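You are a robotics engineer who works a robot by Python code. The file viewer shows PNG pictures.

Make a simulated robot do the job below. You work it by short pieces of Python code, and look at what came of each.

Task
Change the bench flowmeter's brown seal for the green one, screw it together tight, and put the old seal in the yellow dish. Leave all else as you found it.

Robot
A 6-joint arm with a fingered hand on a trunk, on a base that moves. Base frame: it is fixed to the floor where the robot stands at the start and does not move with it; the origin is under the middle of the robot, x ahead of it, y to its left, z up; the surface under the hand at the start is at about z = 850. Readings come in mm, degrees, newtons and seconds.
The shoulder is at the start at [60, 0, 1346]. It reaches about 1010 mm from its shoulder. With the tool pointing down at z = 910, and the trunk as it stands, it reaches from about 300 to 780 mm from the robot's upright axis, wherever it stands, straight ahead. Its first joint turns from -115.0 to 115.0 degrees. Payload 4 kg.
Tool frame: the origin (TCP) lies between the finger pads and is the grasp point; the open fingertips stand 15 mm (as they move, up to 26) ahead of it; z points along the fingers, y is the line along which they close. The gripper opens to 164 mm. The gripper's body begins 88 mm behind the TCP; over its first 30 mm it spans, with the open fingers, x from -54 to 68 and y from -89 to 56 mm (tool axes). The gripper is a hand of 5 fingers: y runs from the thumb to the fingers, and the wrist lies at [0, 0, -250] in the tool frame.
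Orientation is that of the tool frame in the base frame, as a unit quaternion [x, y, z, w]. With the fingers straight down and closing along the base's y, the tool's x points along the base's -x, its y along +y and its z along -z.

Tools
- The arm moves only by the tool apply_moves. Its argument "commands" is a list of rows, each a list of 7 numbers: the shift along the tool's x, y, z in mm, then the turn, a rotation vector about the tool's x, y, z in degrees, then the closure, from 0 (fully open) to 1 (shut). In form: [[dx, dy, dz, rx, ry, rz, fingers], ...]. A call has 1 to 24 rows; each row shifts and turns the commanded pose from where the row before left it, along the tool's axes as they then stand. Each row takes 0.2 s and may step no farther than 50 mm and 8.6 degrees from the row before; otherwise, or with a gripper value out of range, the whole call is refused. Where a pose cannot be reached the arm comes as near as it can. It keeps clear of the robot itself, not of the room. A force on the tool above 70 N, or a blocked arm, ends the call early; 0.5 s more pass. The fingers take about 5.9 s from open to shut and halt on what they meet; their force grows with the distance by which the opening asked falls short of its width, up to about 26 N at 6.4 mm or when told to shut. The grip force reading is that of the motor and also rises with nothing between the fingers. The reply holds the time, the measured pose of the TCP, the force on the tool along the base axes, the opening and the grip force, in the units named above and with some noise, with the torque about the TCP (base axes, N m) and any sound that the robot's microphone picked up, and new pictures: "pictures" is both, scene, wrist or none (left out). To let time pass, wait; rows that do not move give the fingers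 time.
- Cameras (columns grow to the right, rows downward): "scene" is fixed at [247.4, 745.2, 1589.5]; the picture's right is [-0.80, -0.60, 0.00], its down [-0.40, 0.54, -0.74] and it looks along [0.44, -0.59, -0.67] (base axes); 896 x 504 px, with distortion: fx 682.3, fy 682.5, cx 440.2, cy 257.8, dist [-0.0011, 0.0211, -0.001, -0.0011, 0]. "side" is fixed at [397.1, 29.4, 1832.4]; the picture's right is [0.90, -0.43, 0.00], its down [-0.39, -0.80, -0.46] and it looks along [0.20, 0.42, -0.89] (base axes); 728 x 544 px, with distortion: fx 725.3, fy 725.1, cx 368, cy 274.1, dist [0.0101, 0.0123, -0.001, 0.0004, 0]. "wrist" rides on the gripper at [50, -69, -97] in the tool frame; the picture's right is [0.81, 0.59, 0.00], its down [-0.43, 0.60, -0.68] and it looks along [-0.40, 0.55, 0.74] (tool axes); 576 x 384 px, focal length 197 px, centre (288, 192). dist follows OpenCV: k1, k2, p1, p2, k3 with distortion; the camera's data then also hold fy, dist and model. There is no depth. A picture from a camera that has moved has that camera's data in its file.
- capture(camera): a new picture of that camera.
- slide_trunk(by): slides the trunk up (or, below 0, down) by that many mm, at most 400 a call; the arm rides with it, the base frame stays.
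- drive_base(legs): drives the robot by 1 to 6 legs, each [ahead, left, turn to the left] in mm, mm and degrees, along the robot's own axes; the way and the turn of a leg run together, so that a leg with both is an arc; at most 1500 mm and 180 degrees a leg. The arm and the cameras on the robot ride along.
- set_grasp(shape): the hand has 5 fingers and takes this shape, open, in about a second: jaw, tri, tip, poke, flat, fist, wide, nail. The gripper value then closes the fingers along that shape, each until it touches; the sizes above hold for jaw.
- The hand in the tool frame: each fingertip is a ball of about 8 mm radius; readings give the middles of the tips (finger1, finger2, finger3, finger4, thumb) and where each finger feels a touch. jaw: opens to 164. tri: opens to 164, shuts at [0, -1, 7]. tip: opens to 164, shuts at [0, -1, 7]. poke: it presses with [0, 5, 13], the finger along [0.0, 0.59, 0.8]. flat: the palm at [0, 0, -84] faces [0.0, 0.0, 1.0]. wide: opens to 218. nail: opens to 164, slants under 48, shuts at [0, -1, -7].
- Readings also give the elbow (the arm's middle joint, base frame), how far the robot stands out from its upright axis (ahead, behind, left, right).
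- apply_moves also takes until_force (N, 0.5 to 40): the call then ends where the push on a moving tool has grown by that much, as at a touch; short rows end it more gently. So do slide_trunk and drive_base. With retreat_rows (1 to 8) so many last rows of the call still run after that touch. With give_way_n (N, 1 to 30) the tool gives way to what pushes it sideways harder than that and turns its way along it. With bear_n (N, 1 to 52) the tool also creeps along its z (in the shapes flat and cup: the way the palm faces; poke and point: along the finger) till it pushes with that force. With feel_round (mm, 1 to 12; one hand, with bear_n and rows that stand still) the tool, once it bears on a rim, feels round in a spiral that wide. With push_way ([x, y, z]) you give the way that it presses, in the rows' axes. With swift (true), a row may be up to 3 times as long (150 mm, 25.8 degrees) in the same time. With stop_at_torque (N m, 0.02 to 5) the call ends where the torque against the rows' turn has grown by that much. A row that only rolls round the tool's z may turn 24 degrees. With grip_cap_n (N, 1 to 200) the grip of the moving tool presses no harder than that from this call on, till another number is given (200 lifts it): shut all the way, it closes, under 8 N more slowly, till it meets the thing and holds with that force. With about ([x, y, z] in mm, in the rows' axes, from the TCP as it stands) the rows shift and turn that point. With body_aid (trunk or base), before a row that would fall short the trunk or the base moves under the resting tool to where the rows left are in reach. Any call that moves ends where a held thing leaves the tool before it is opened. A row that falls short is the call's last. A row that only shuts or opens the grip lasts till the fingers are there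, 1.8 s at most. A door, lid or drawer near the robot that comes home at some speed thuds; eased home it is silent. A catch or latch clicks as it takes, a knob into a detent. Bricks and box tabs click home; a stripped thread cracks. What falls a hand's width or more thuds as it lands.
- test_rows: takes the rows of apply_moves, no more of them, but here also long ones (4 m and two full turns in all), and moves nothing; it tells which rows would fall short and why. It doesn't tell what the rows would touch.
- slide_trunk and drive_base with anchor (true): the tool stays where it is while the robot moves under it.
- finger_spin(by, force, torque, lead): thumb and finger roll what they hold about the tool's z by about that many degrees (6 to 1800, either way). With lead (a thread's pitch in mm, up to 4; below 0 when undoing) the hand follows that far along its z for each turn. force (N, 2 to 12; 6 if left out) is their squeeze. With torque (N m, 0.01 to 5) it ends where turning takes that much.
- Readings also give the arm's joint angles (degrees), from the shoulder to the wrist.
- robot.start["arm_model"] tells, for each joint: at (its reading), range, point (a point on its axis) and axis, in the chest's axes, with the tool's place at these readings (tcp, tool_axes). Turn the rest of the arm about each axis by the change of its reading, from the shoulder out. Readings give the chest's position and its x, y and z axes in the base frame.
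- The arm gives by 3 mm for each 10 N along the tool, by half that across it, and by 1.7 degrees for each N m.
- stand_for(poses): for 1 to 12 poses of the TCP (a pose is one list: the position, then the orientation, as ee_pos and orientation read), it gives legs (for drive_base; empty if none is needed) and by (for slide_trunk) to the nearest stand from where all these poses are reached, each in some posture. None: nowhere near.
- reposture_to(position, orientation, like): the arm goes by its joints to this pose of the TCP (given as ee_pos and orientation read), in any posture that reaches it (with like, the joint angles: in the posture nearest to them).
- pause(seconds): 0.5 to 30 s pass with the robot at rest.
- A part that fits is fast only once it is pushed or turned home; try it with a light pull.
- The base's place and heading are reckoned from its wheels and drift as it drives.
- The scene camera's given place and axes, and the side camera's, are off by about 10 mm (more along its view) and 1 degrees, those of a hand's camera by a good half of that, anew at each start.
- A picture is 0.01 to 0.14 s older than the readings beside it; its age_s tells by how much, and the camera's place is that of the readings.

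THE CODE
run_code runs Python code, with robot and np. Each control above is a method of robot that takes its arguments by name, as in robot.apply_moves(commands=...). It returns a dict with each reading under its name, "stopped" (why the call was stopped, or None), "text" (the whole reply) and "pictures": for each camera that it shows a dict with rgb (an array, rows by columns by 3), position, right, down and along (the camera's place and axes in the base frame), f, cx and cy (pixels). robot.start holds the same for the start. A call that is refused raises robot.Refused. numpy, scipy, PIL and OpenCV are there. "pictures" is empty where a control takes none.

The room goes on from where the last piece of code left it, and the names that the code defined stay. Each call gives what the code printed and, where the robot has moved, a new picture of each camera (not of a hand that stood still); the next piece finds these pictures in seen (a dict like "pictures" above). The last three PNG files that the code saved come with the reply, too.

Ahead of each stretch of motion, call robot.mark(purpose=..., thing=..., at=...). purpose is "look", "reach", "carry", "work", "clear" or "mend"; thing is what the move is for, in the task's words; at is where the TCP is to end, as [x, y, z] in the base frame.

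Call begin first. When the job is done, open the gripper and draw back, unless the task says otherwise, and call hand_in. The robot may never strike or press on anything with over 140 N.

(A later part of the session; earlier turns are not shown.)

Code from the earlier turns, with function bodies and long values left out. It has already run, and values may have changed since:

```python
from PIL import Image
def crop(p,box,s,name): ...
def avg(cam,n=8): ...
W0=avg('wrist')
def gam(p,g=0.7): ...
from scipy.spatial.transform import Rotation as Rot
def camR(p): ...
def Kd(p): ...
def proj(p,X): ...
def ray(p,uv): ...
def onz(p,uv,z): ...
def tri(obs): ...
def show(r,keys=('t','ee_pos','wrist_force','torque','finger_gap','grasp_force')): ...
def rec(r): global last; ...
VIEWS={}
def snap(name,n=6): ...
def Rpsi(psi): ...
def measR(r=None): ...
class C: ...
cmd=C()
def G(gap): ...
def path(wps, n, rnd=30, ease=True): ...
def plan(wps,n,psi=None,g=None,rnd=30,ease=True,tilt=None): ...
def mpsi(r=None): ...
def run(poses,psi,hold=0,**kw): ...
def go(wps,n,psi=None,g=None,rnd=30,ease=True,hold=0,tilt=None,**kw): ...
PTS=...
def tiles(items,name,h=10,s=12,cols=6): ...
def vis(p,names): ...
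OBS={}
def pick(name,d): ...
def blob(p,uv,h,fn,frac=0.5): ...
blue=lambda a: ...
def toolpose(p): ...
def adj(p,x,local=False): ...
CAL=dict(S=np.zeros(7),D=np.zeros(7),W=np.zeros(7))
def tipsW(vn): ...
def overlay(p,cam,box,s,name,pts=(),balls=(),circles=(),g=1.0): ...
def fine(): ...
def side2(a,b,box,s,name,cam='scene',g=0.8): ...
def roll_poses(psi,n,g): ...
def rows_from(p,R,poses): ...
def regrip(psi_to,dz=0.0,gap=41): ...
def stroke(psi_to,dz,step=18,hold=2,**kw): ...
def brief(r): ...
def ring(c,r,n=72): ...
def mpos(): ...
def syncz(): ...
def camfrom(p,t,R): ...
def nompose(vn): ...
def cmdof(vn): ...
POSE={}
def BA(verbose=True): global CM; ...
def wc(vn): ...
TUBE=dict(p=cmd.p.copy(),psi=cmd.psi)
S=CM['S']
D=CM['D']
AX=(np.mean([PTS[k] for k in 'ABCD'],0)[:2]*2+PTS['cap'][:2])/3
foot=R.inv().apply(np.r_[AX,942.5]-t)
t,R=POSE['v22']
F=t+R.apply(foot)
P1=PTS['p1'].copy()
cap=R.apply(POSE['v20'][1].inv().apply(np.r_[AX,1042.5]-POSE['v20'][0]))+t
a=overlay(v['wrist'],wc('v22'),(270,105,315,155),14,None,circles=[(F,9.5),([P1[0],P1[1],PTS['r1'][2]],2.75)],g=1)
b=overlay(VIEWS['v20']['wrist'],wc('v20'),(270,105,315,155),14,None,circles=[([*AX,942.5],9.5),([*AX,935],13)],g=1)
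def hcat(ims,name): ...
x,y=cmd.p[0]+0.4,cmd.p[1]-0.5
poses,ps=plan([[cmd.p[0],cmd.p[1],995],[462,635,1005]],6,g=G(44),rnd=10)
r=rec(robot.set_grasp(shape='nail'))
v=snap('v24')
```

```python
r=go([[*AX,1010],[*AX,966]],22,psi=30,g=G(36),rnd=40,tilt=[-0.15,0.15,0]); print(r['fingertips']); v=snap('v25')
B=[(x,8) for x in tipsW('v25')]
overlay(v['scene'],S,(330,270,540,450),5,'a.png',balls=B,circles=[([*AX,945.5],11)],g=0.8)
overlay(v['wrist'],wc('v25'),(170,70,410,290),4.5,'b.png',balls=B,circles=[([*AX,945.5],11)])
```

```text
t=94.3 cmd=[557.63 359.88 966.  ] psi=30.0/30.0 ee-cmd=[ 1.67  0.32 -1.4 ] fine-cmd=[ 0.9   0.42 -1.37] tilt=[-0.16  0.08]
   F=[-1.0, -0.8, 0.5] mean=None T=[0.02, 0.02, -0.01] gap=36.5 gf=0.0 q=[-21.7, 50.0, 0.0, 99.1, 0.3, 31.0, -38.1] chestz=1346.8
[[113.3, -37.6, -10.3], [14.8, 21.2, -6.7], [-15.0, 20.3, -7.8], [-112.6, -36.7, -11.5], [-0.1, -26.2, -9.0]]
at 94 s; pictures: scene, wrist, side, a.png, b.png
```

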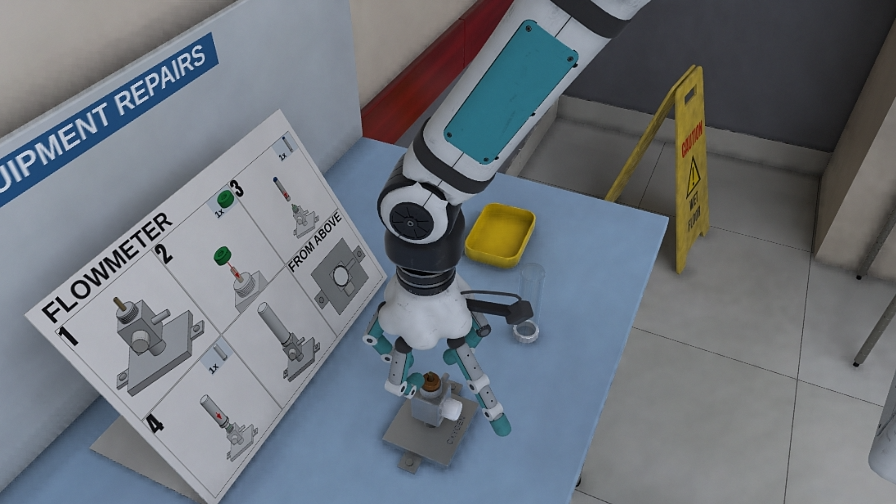

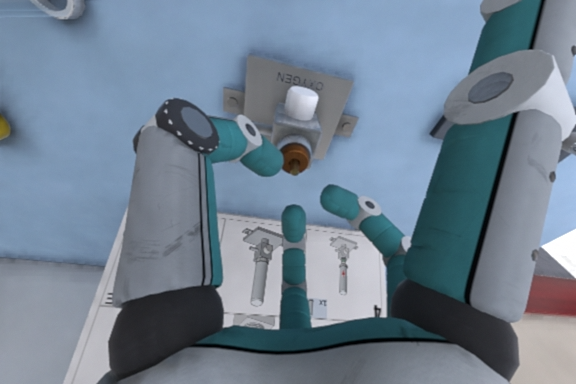

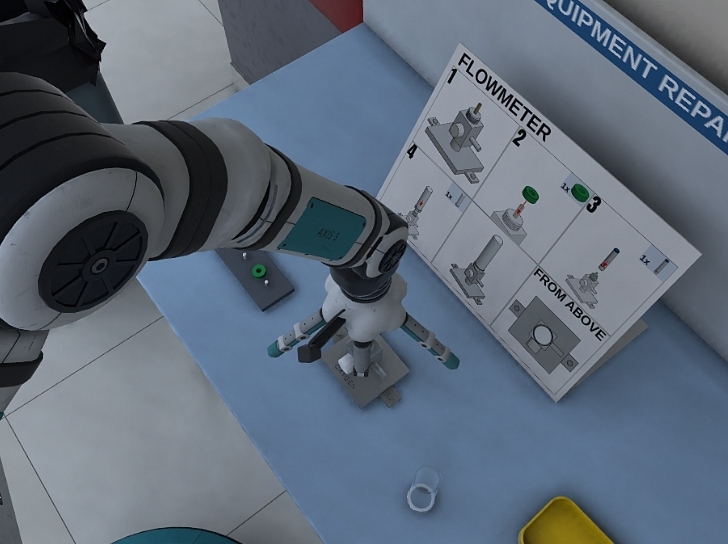

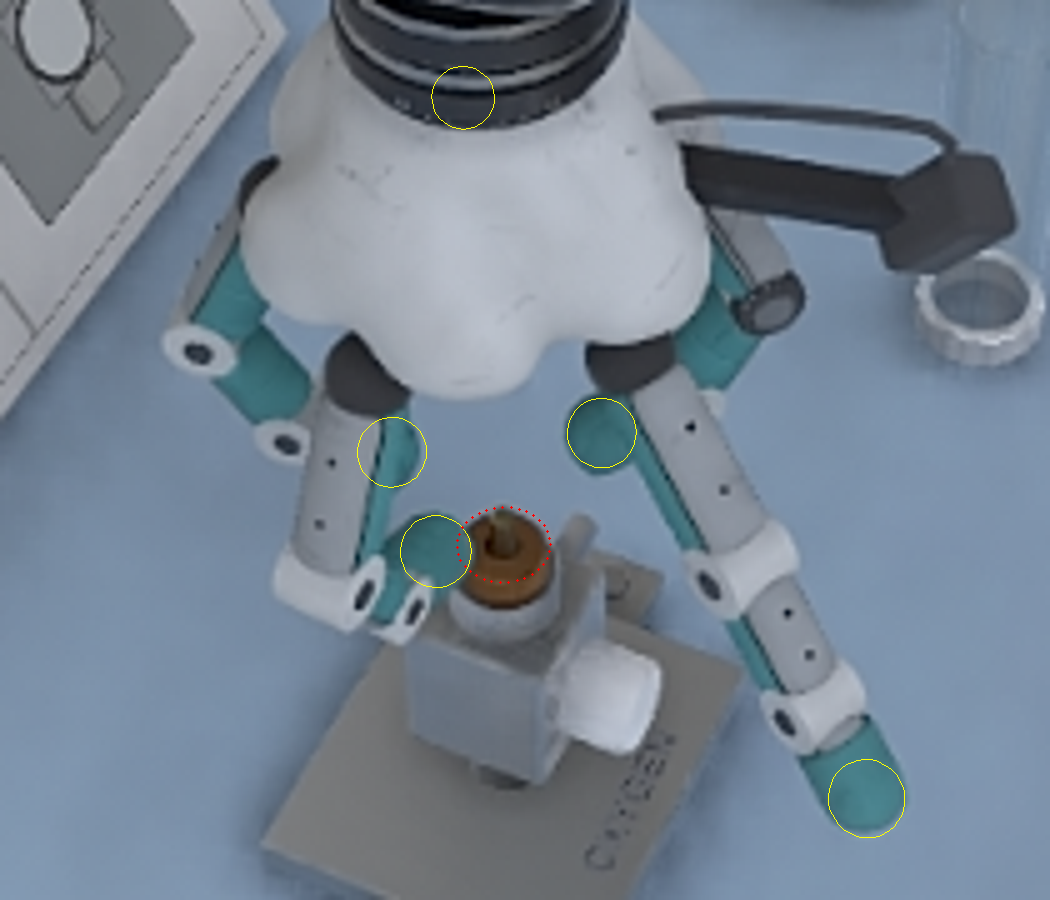

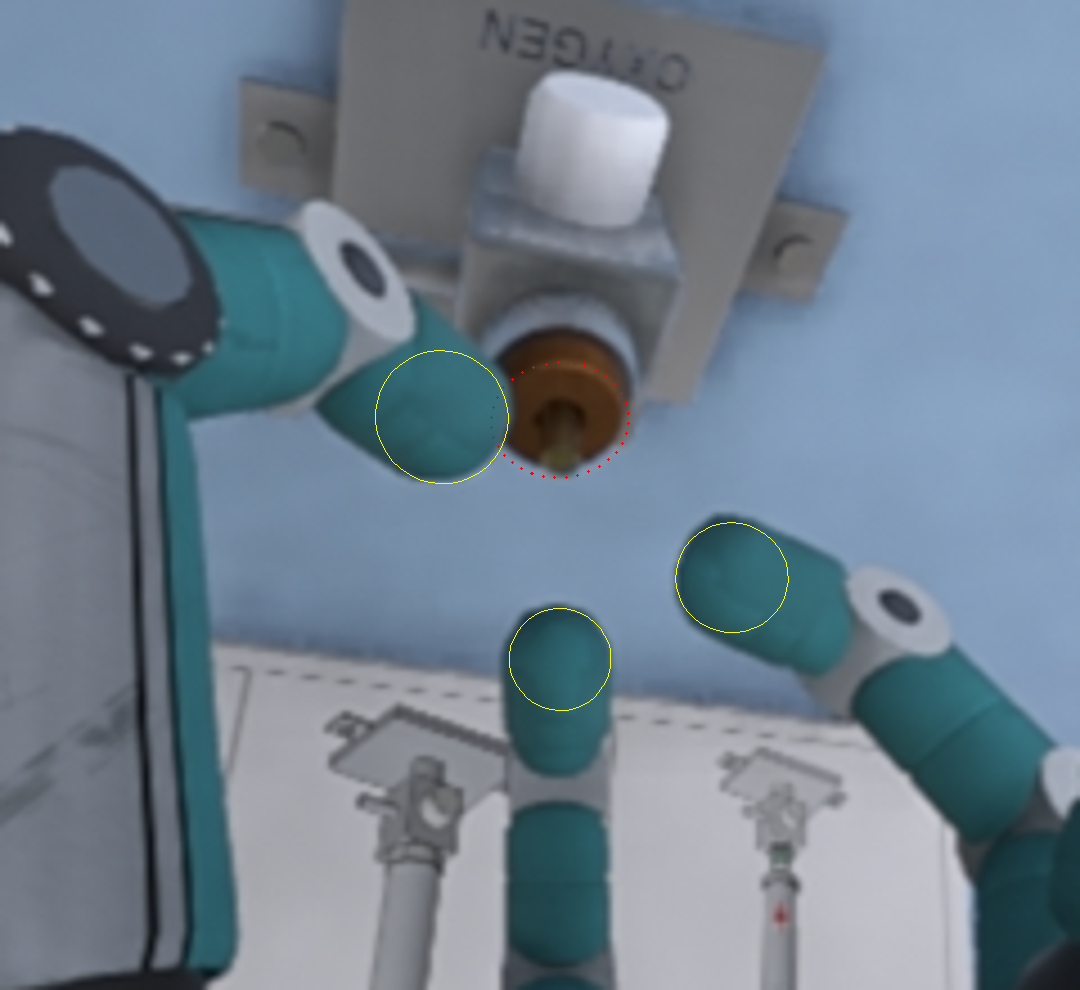

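```python
it=[('v25:'+n,wc('v25'),uv) for n,uv in vis(wc('v25'),['A','B','C','s1','s2','r4'])]
tiles(it,'a.png')
crop(gam(v['wrist'],0.7),(270,130,320,180),18,'b.png')
hcat([crop(gam(v['scene'],0.7),(413,366,447,402),18,'tmp.jpg'),crop(gam(VIEWS['v24']['side'],0.7),(347,326,381,362),18,'tmp.jpg')],'c.png')
```

```text
at 94 s; pictures: a.png, b.png, c.png
```

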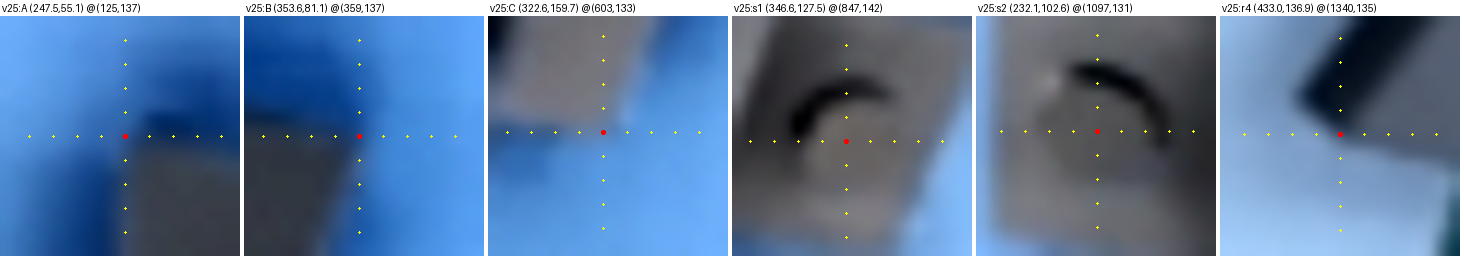

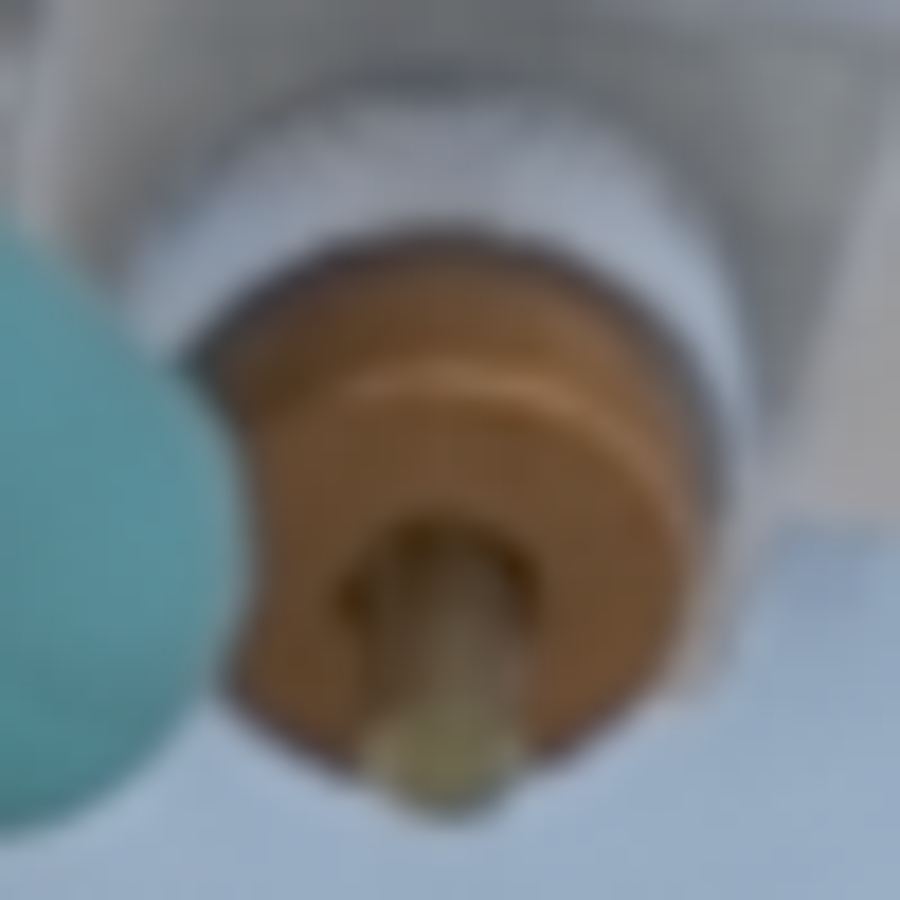

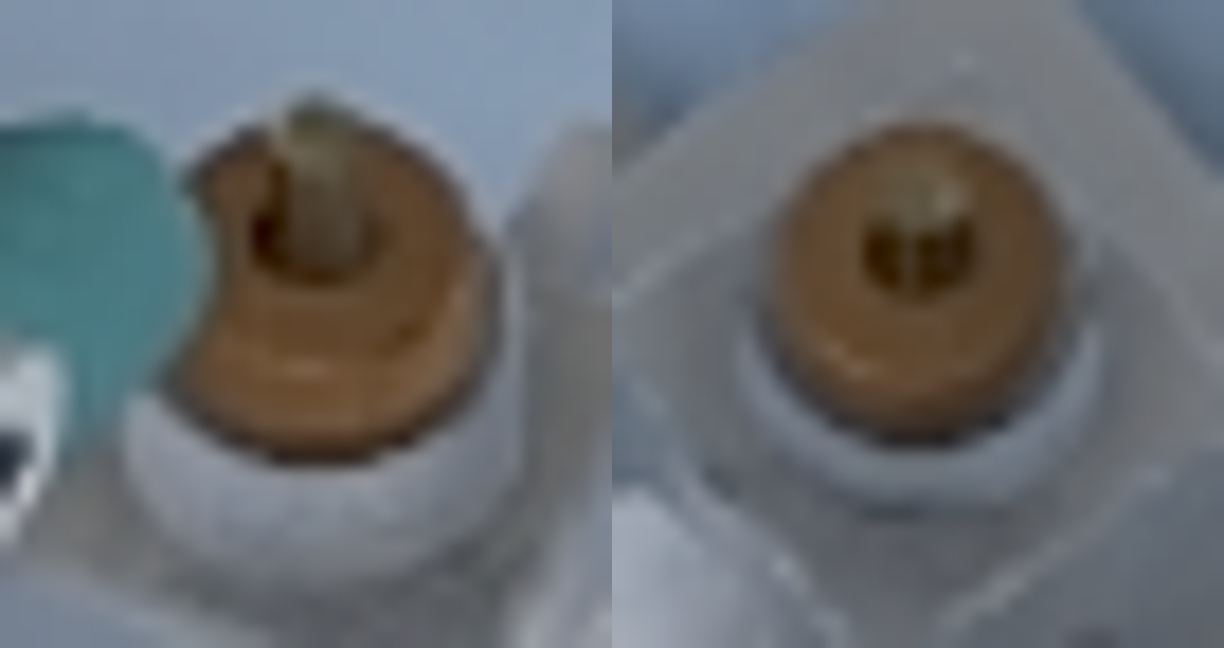

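```python
pick('a.png',{'v25:A':(127,139),'v25:B':(366,136),'v25:C':(607,128),'v25:s1':(858,148),'v25:s2':(1092,132),'v25:r4':(1340,135)})
OBS['v25','sp']=np.array([270+445/18,130+760/18]);OBS['S','sp']=np.array([413+317/18,366+135/18]);OBS['D','sp']=np.array([347+(920-612)/18,326+198/18]);PTS['sp']=[*AX,955]
OBS['v25','bs']=np.array([270+440/18,130+597/18]);OBS['S','bs']=np.array([413+316/18,366+237/18]);OBS['D','bs']=np.array([347+(918-612)/18,326+253/18]);PTS['bs']=[*AX,945]
BA(False);S=CM['S'];D=CM['D']
print(PTS['sp'],PTS['bs'],np.mean([PTS[k] for k in 'ABCD'],0),POSE['v25'][0]-cmd.p, PTS['g'],PTS['r1'])
SP=PTS['sp'].copy()
overlay(v['wrist'],wc('v25'),(270,130,320,180),18,'b.png',circles=[(SP,3),(PTS['bs'],10.5),([*SP[:2],PTS['bs'][2]-8],12.5),([*SP[:2],PTS['bs'][2]-20],12.5)],g=0.7)
```

```text
cost 88.3506961475168 241
{}
[557.68 359.63 955.36] [557.66 359.77 944.55] [557.74 359.72 858.85] [ 1.37  0.19 -1.47] [476.81 562.17 867.29] [478.25 688.36 859.19]
at 94 s; pictures: b.png
```

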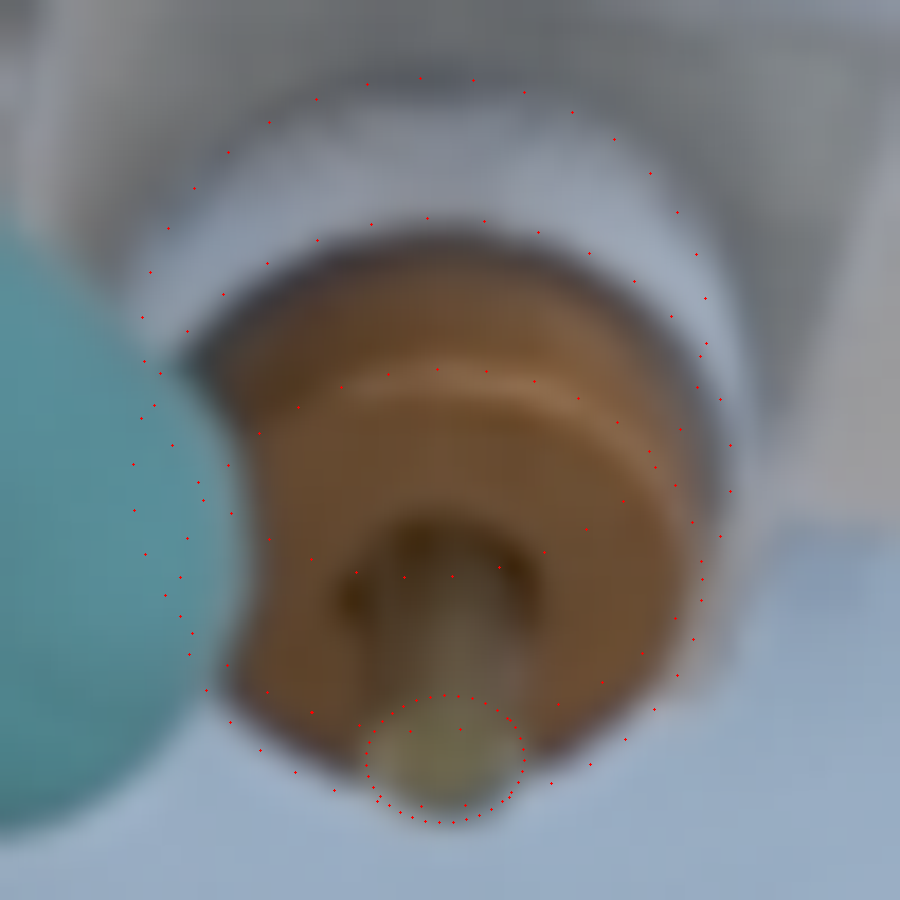

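```python
AX=SP[:2].copy()
r=go([[556.3,359.5,955],[556.3,359.5,938]],7,g=G(31),rnd=5,until_force=4)
if not r['stopped']:
    r=run([(cmd.p.copy(),cmd.R,1.0)]*2,cmd.psi,grip_cap_n=7); print(r['fingertips'],r.get('touch'))
v=snap('v26')
hcat([crop(gam(v['wrist'],0.8),(235,120,355,240),6,'tmp.jpg'),crop(gam(v['scene'],0.8),(390,345,470,425),9,'tmp.jpg')],'a.png')
```

```text
t=96.1 cmd=[556.3 359.5 938. ] psi=30.0/30.0 ee-cmd=[ 0.7  0.5 -0.9] fine-cmd=[-0.12 -1.22 -0.55] tilt=[0.24 0.21]
   F=[-0.7, 0.5, 0.0] mean=None T=[0.0, -0.02, -0.04] gap=31.4 gf=0.0 q=[-21.6, 53.4, 0.0, 98.3, 0.5, 28.1, -38.4] chestz=1346.8
t=97.8 cmd=[556.3 359.5 938. ] psi=30.0/30.0 ee-cmd=[ 0.7  0.8 -0.5] fine-cmd=[-0.07 -0.8  -0.1 ] tilt=[0.27 0.22]
   F=[1.1, 0.7, 0.6] mean=[0.12, 0.67, 0.57] T=[0.0, 0.04, 0.01] gap=18.1 gf=4.9 q=[-21.6, 53.3, 0.0, 98.3, 0.5, 28.1, -38.4] chestz=1346.8
[[100.3, -31.5, -1.2], [9.7, 14.1, -7.9], [-10.3, 14.2, -8.4], [-101.3, -33.0, -0.4], [-0.1, -16.4, -8.9]] [None, [6.8, 8.3, -5.2], [-5.7, 7.4, -7.8], None, [-1.1, -9.8, -7.6]]
at 98 s; pictures: scene, wrist, side, a.png
```

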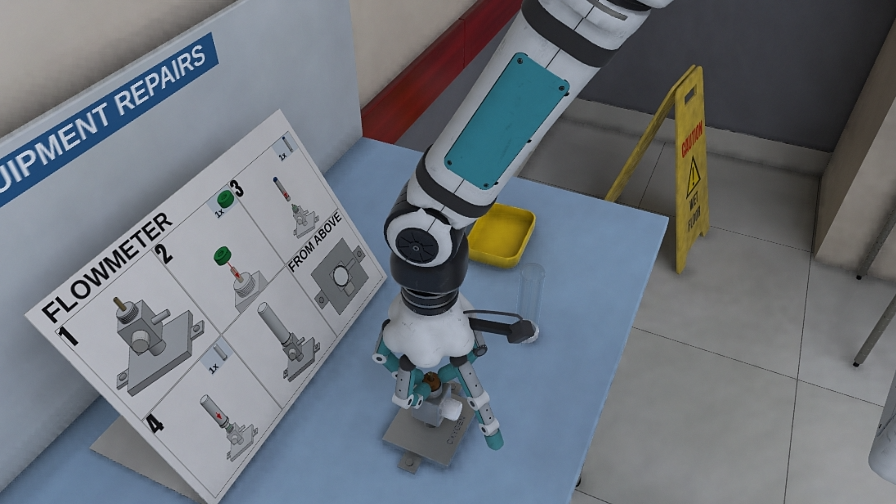

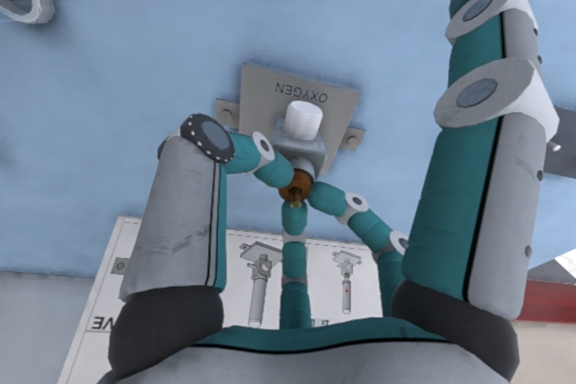

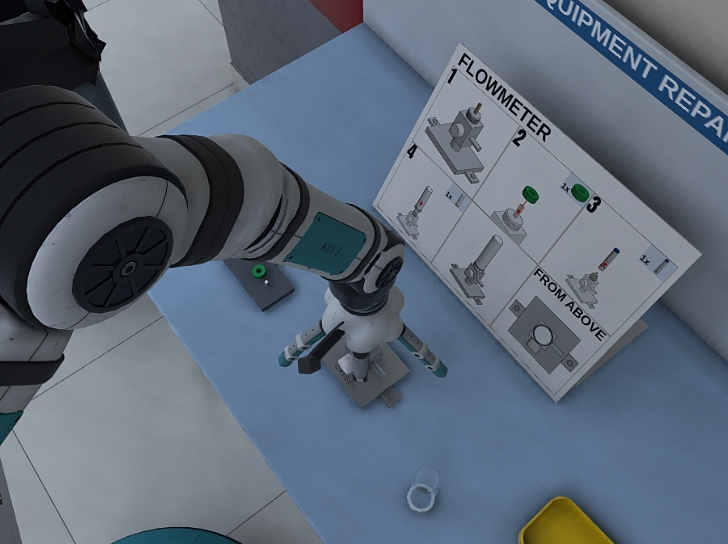

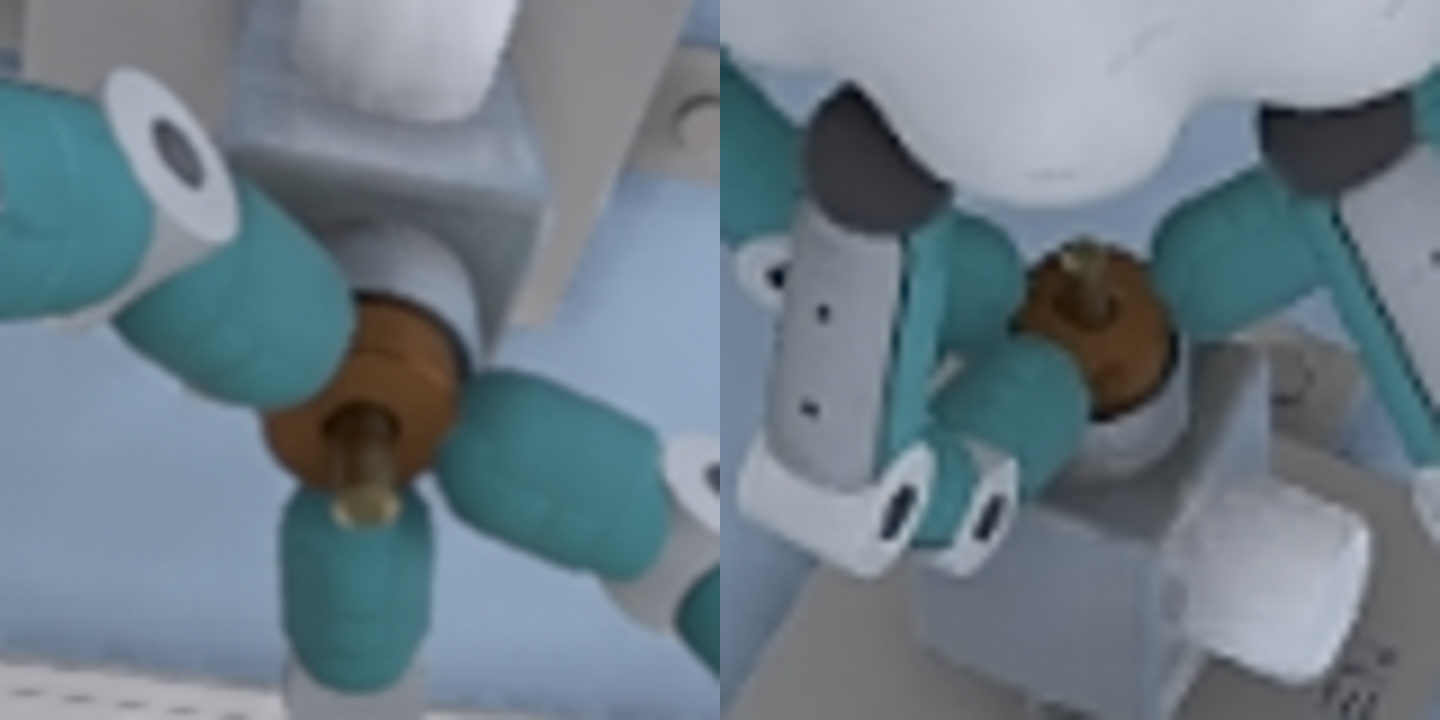

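```python
robot.mark(purpose='carry',thing='brown seal',at=[682,2,860])
r=go([cmd.p+[0,0,14]],4,ease=False); print(r['fingertips'],r.get('touch'))
v=snap('v27')
hcat([crop(gam(v['wrist'],0.8),(235,120,355,240),6,'tmp.jpg'),crop(gam(v['scene'],0.8),(390,345,470,425),9,'tmp.jpg')],'a.png')
rim=[(450+x/8,190+y/8) for x,y in [(305,88),(705,180),(520,560),(105,452)]]
for z in (875,880): print([onz(S,u,z) for u in rim])
print(onz(S,(450+300/8,190+592/8),850),onz(S,(450+300/8,190+508/8),880))
```

```text
t=99.1 cmd=[556.3 359.5 952. ] psi=30.0/30.0 ee-cmd=[ 0.7  0.3 -0.3] fine-cmd=[ 0.72 -0.29 -2.35] tilt=[0.23 0.22]
   F=[0.7, -0.6, -0.2] mean=None T=[0.01, -0.02, -0.01] gap=18.1 gf=6.8 q=[-21.7, 51.5, 0.0, 99.1, 0.5, 29.1, -38.3] chestz=1346.8
[[93.2, -30.6, 2.7], [9.7, 14.1, -7.9], [-10.3, 14.2, -8.4], [-92.8, -29.7, 2.9], [-0.1, -16.4, -8.9]] [None, [7.0, 7.9, -7.9], [-7.0, 7.8, -7.7], None, [0.8, -10.4, -7.6]]
[array([742.63, -40.16, 875.  ]), array([657.59, -63.97, 875.  ]), array([625.75,  58.55, 875.  ]), array([708.81,  80.79, 875.  ])]
[array([739.18, -34.69, 880.  ]), array([654.74, -58.34, 880.  ]), array([623.12,  63.33, 880.  ]), array([705.6 ,  85.42, 880.  ])]
[669.13  68.72 850.  ] [665.53  76.18 880.  ]
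at 99 s; pictures: scene, wrist, side, a.png
```

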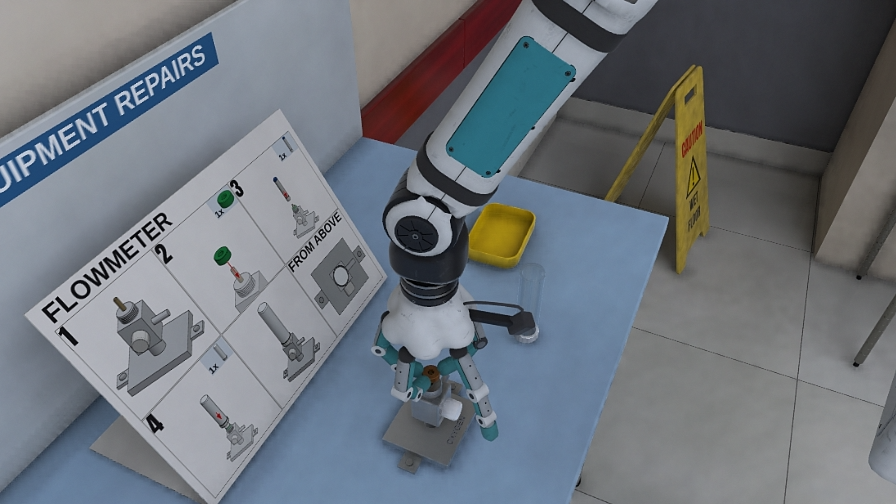

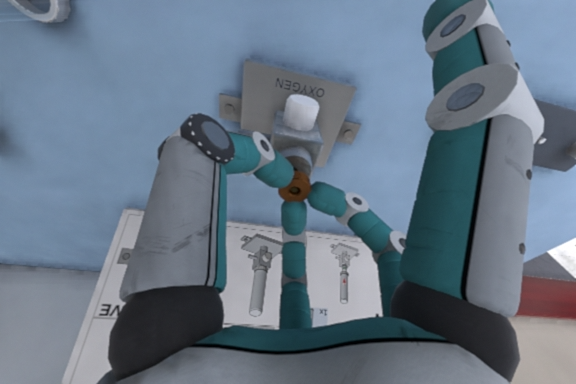

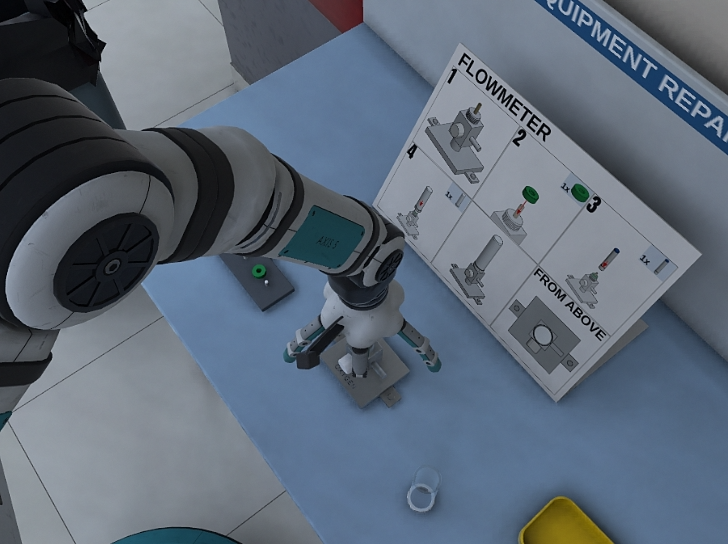

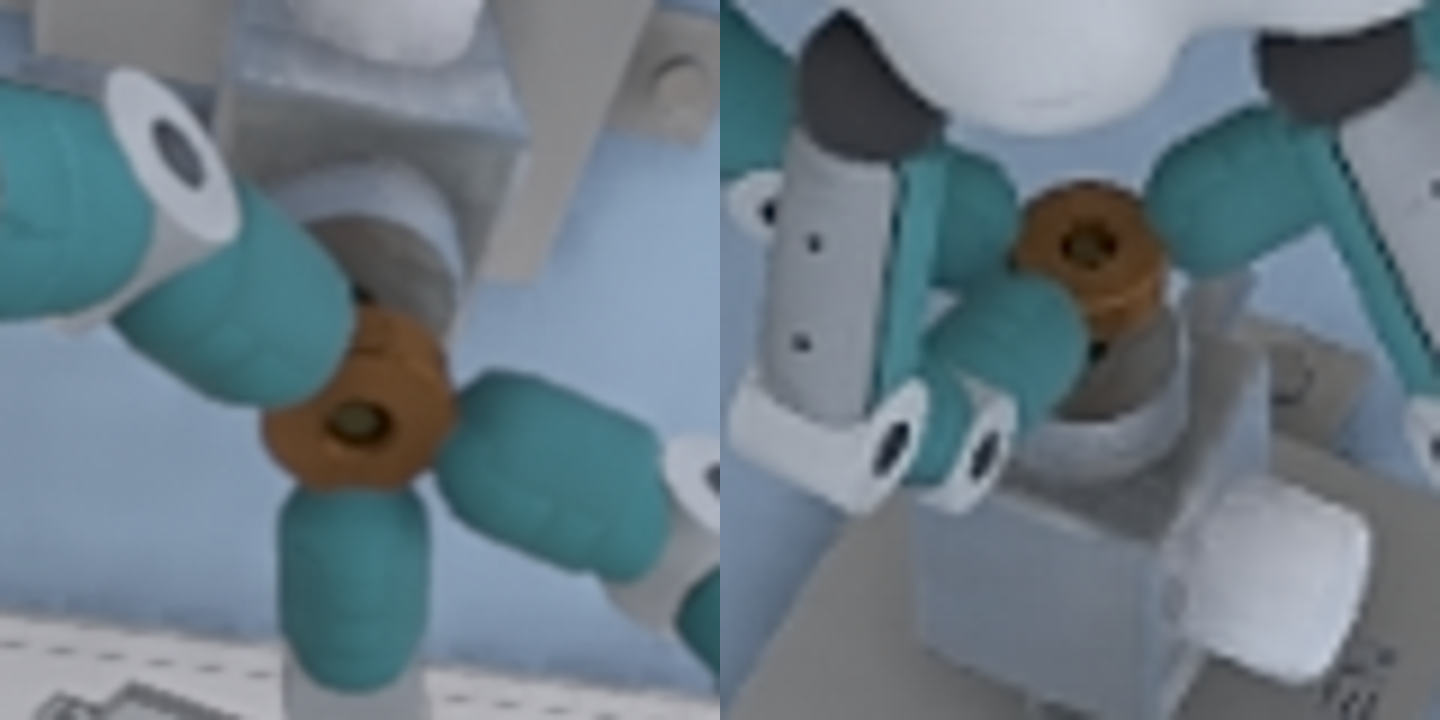

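```python
def toolcam(): return adj(camfrom(W0,np.zeros(3),Rot.identity()),CAL['W'])
TC=toolcam()
for uv in [(235+177/6,120+152/6),(213,133)]:
    d=ray(TC,uv); print(TC['position']+d*(10-TC['position'][0])/d[0])
DISH=np.array([681,13.])
r=go([[cmd.p[0],cmd.p[1],1035],[*DISH,1035],[*DISH,895]],20,psi=-15,rnd=45,tilt=[-0.15,0.15,0]); print(r['fingertips'],r.get('touch'))
v=snap('v28')
hcat([crop(gam(v['wrist'],0.8),(150,40,440,280),3,'tmp.jpg'),crop(gam(v['scene'],0.8),(430,130,580,280),5,'tmp.jpg')],'a.png')
```

```text
[ 10.   -39.47 -19.04]
[ 10.   -60.69 -41.9 ]
t=103.6 cmd=[681.  13. 895.] psi=-15.0/-15.2 ee-cmd=[-0.2  0.2 -1.6] fine-cmd=[ 0.01 -1.68 -0.5 ] tilt=[-0.1   0.33]
   F=[-0.4, -0.3, 0.3] mean=None T=[-0.02, 0.01, 0.01] gap=18.3 gf=5.3 q=[13.6, 70.1, 0.0, 69.8, 0.4, 40.1, -118.7] chestz=1345.9
[[93.1, -30.4, 4.0], [10.3, 14.2, -7.1], [-10.1, 14.0, -7.3], [-94.5, -30.4, 2.8], [-0.1, -16.4, -8.9]] [None, [6.4, 7.6, -7.5], [-6.3, 8.0, -8.3], None, [0.1, -10.4, -7.9]]
at 104 s; pictures: scene, wrist, side, a.png
```

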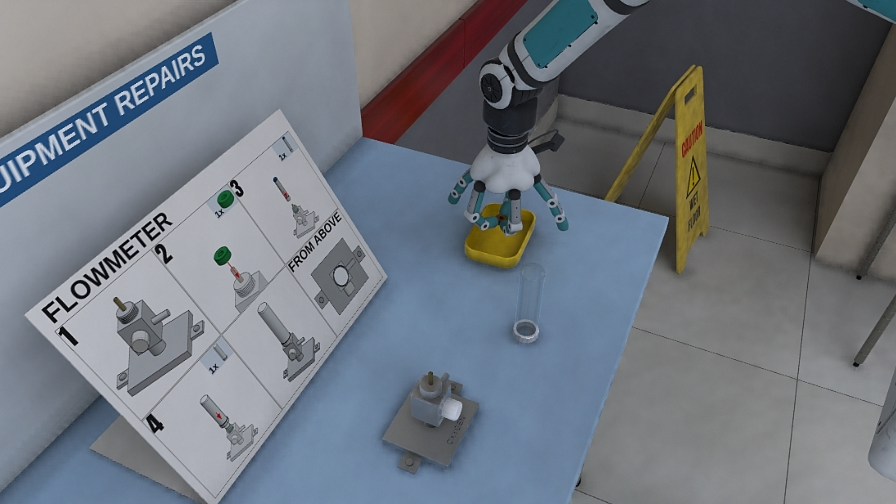

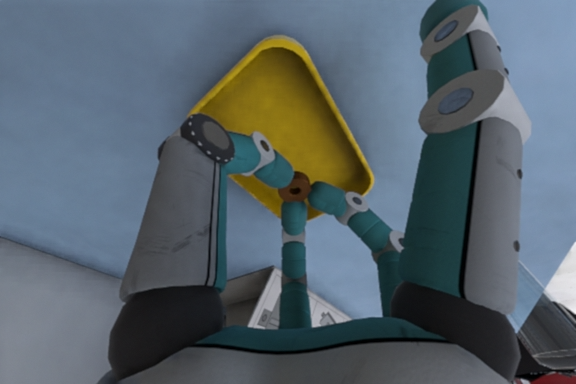

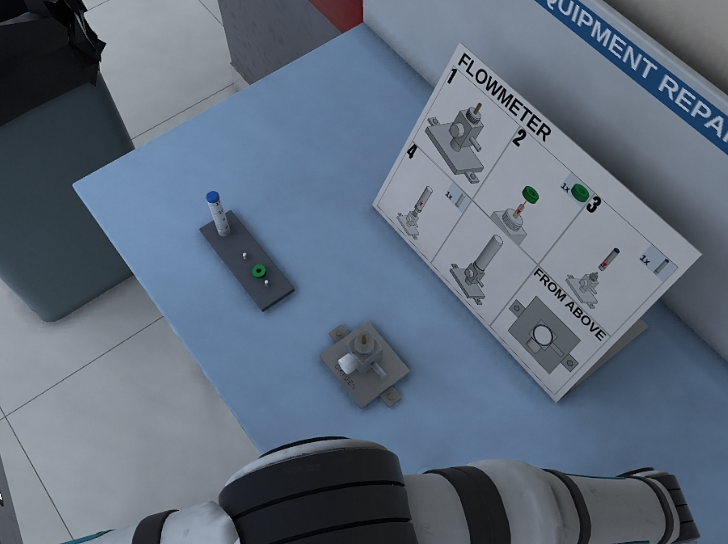

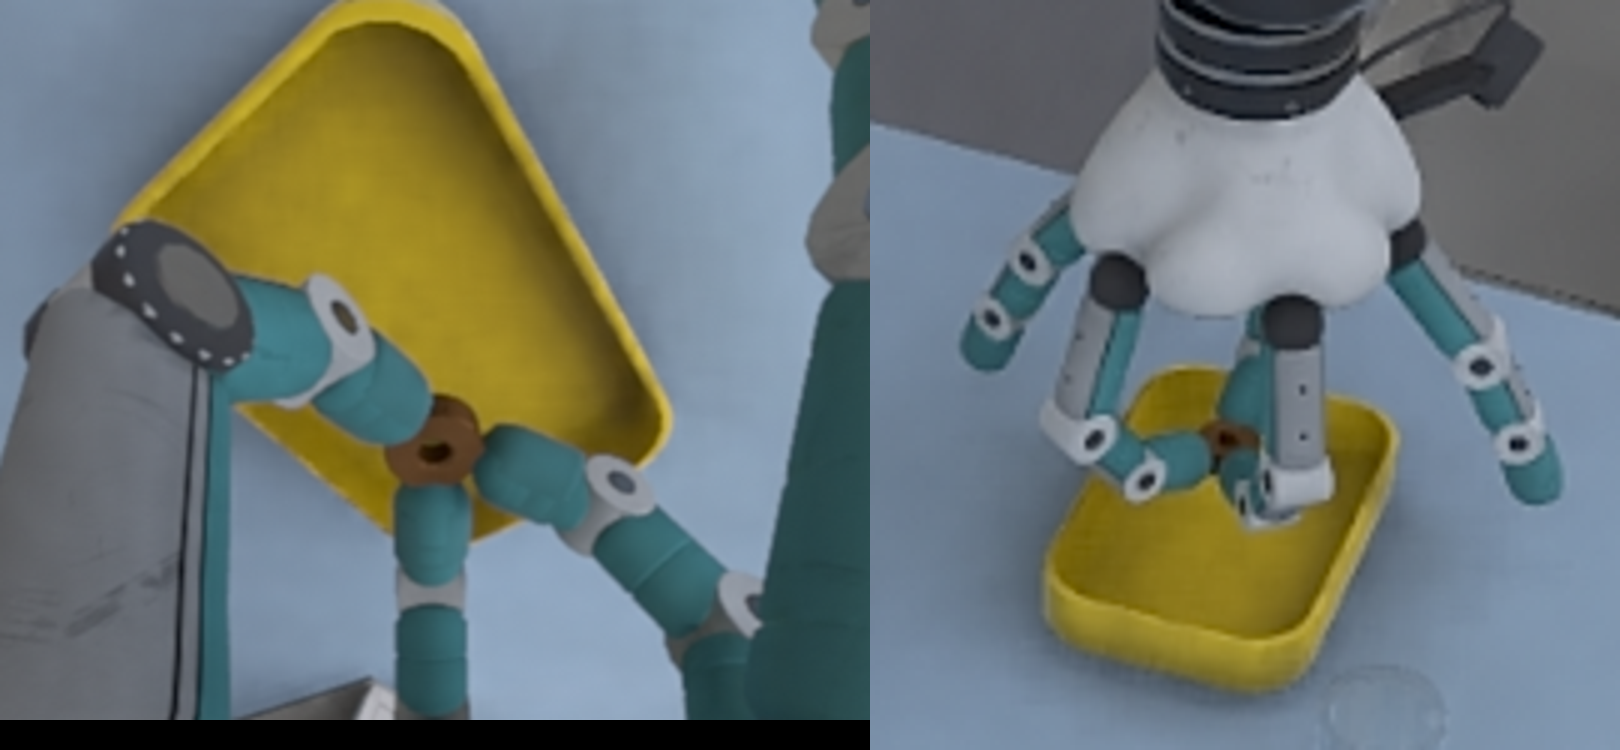

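```python
w=wc('v28'); print([onz(w,u,877)[:2]-DISH for u in [(230,73),(335,110),(250,193),(335,209)]])
r=go([[*DISH,867]],6,ease=False,until_force=3,grip_cap_n=3.5); print(r['fingertips'],r.get('touch'))
if r['stopped']: syncz()
```

```text
[array([ 10.63, -68.  ]), array([-35.7 , -30.17]), array([41.56, 10.39]), array([-18.23,  54.29])]
t=105.3 cmd=[681.  13. 867.] psi=-15.0/-15.2 ee-cmd=[ 0.7 -0.4 -2. ] fine-cmd=[ 0.8   0.37 -1.77] tilt=[0.09 0.28]
   F=[-0.4, 0.5, 0.4] mean=None T=[-0.01, -0.01, 0.0] gap=19.0 gf=2.8 q=[13.5, 74.0, 0.0, 66.8, 0.4, 39.1, -118.6] chestz=1345.9
[[100.6, -32.7, -1.9], [10.3, 14.2, -7.1], [-9.4, 14.2, -7.6], [-99.9, -31.7, -1.5], [0.5, -16.8, -7.8]] [None, [7.8, 7.6, -6.7], [-5.3, 8.1, -7.2], None, [-0.4, -10.6, -8.4]]
at 105 s; pictures: scene, wrist, side
```

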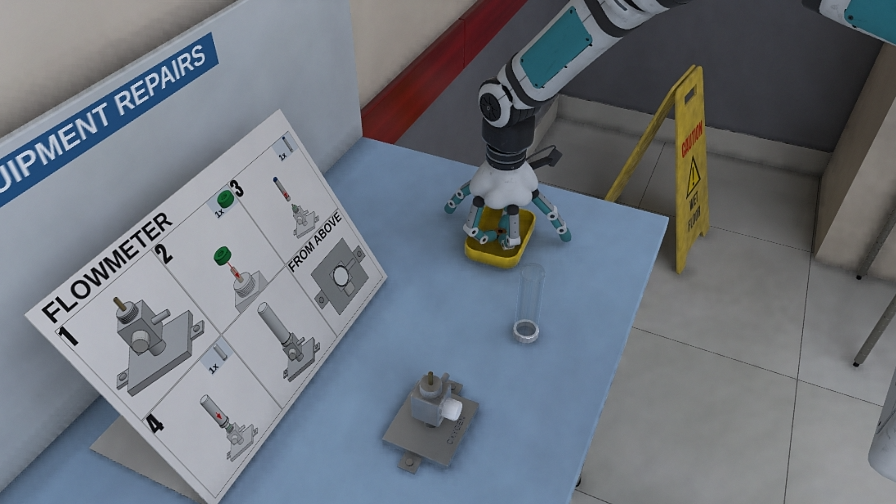

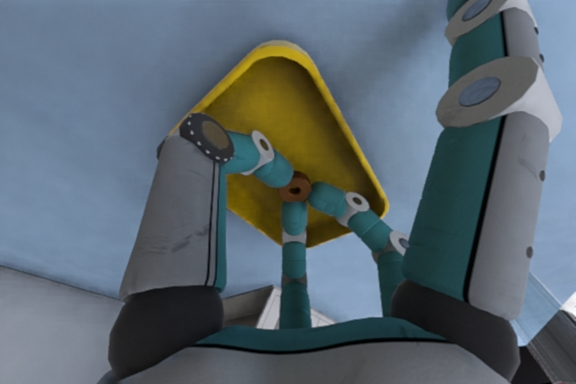

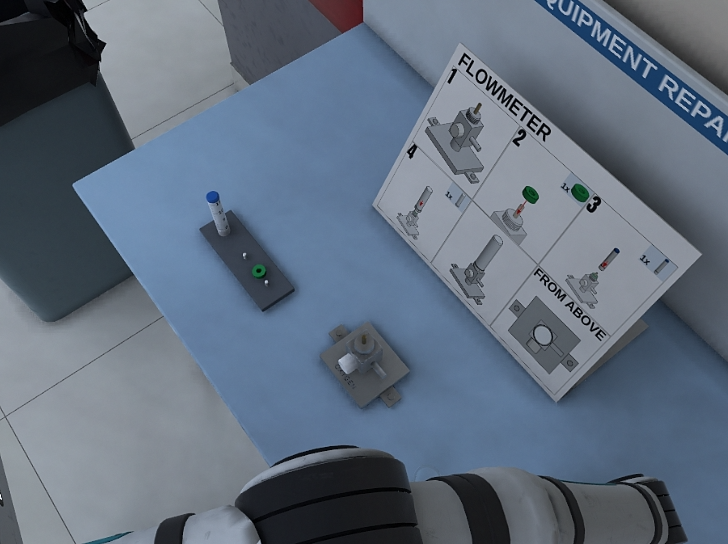

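```python
r=go([[*DISH,859.7]],3,ease=False,until_force=2.5)
if r['stopped']: syncz()
robot.mark(purpose='clear',thing='brown seal',at=[*DISH,900])
r=run([(cmd.p.copy(),cmd.R,G(27))],cmd.psi); v=snap('v29',3)
GS=PTS['g'].copy()
robot.mark(purpose='reach',thing='green seal',at=[GS[0],GS[1],860])
pts,u=path([cmd.p,[*DISH,1045],[GS[0],GS[1],1045],[GS[0],GS[1],888]],24,rnd=55,ease=False)
uu=np.arange(1,25)/24; uu=0.65*uu+0.35*(uu*uu*(3-2*uu))
dense,ud=path([cmd.p,[*DISH,1045],[GS[0],GS[1],1045],[GS[0],GS[1],888]],400,rnd=55,ease=False)
pts=np.stack([np.interp(uu,ud,dense[:,k]) for k in range(3)],1)
psis=np.interp(np.arange(24),[2,16],[-15,62]); TI=Rot.from_rotvec(np.radians([-0.25,0.1,0]))
poses=[(pts[i],TI*Rpsi(psis[i]),G(27) if i<3 else G(32)) for i in range(24)]
print(np.round(pts[:7]),np.abs(np.linalg.norm(np.diff(pts,axis=0),axis=1)).max())
r=run(poses,62); v=snap('v30')
B=[(x,8) for x in tipsW('v30')]
overlay(v['wrist'],wc('v30'),(170,70,410,290),4.5,'b.png',circles=[(GS,10),(PTS['p2'],3),(PTS['p3'],3)])
crop(gam(VIEWS['v29']['wrist'],0.8),(150,40,440,280),3,'a.png')
```

```text
t=106.9 cmd=[681.   13.  859.7] psi=-15.0/-15.1 ee-cmd=[ 1.4  0.3 -1. ] fine-cmd=[ 1.49 -1.23 -0.97] tilt=[-0.09  0.27]
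   F=[0.3, 0.4, -0.3] mean=None T=[0.02, 0.02, -0.02] gap=18.9 gf=3.4 q=[13.6, 75.0, 0.0, 65.8, 0.4, 39.1, -118.6] chestz=1345.9
t=108.4 cmd=[681.   13.  859.7] psi=-15.0/-15.2 ee-cmd=[ 1.5  0.3 -1. ] fine-cmd=[ 1.6  -1.13 -0.86] tilt=[-0.08  0.27]
   F=[-0.5, 0.3, -0.5] mean=[0.1, 0.0, 0.18] T=[-0.01, 0.03, 0.0] gap=26.5 gf=0.0 q=[13.5, 75.0, 0.0, 65.8, 0.4, 39.1, -118.6] chestz=1345.9
[[ 681.   13.  885.]
 [ 681.   13.  914.]
 [ 681.   13.  945.]
 [ 681.   13.  979.]
 [ 680.   16. 1014.]
 [ 671.   40. 1041.]
 [ 658.   76. 1045.]] 43.36185007071957
t=113.8 cmd=[476.81 562.17 888.  ] psi=62.0/61.8 ee-cmd=[-0.31  2.93  1.4 ] fine-cmd=[-0.76  1.36  0.78] tilt=[-0.03 -0.13]
   F=[0.4, -0.5, 0.6] mean=None T=[-0.05, -0.01, -0.03] gap=31.7 gf=0.1 q=[-43.9, 64.3, 0.0, 84.0, 0.1, 31.7, 16.1] chestz=1345.7
at 114 s; pictures: scene, wrist, side, b.png, a.png
```

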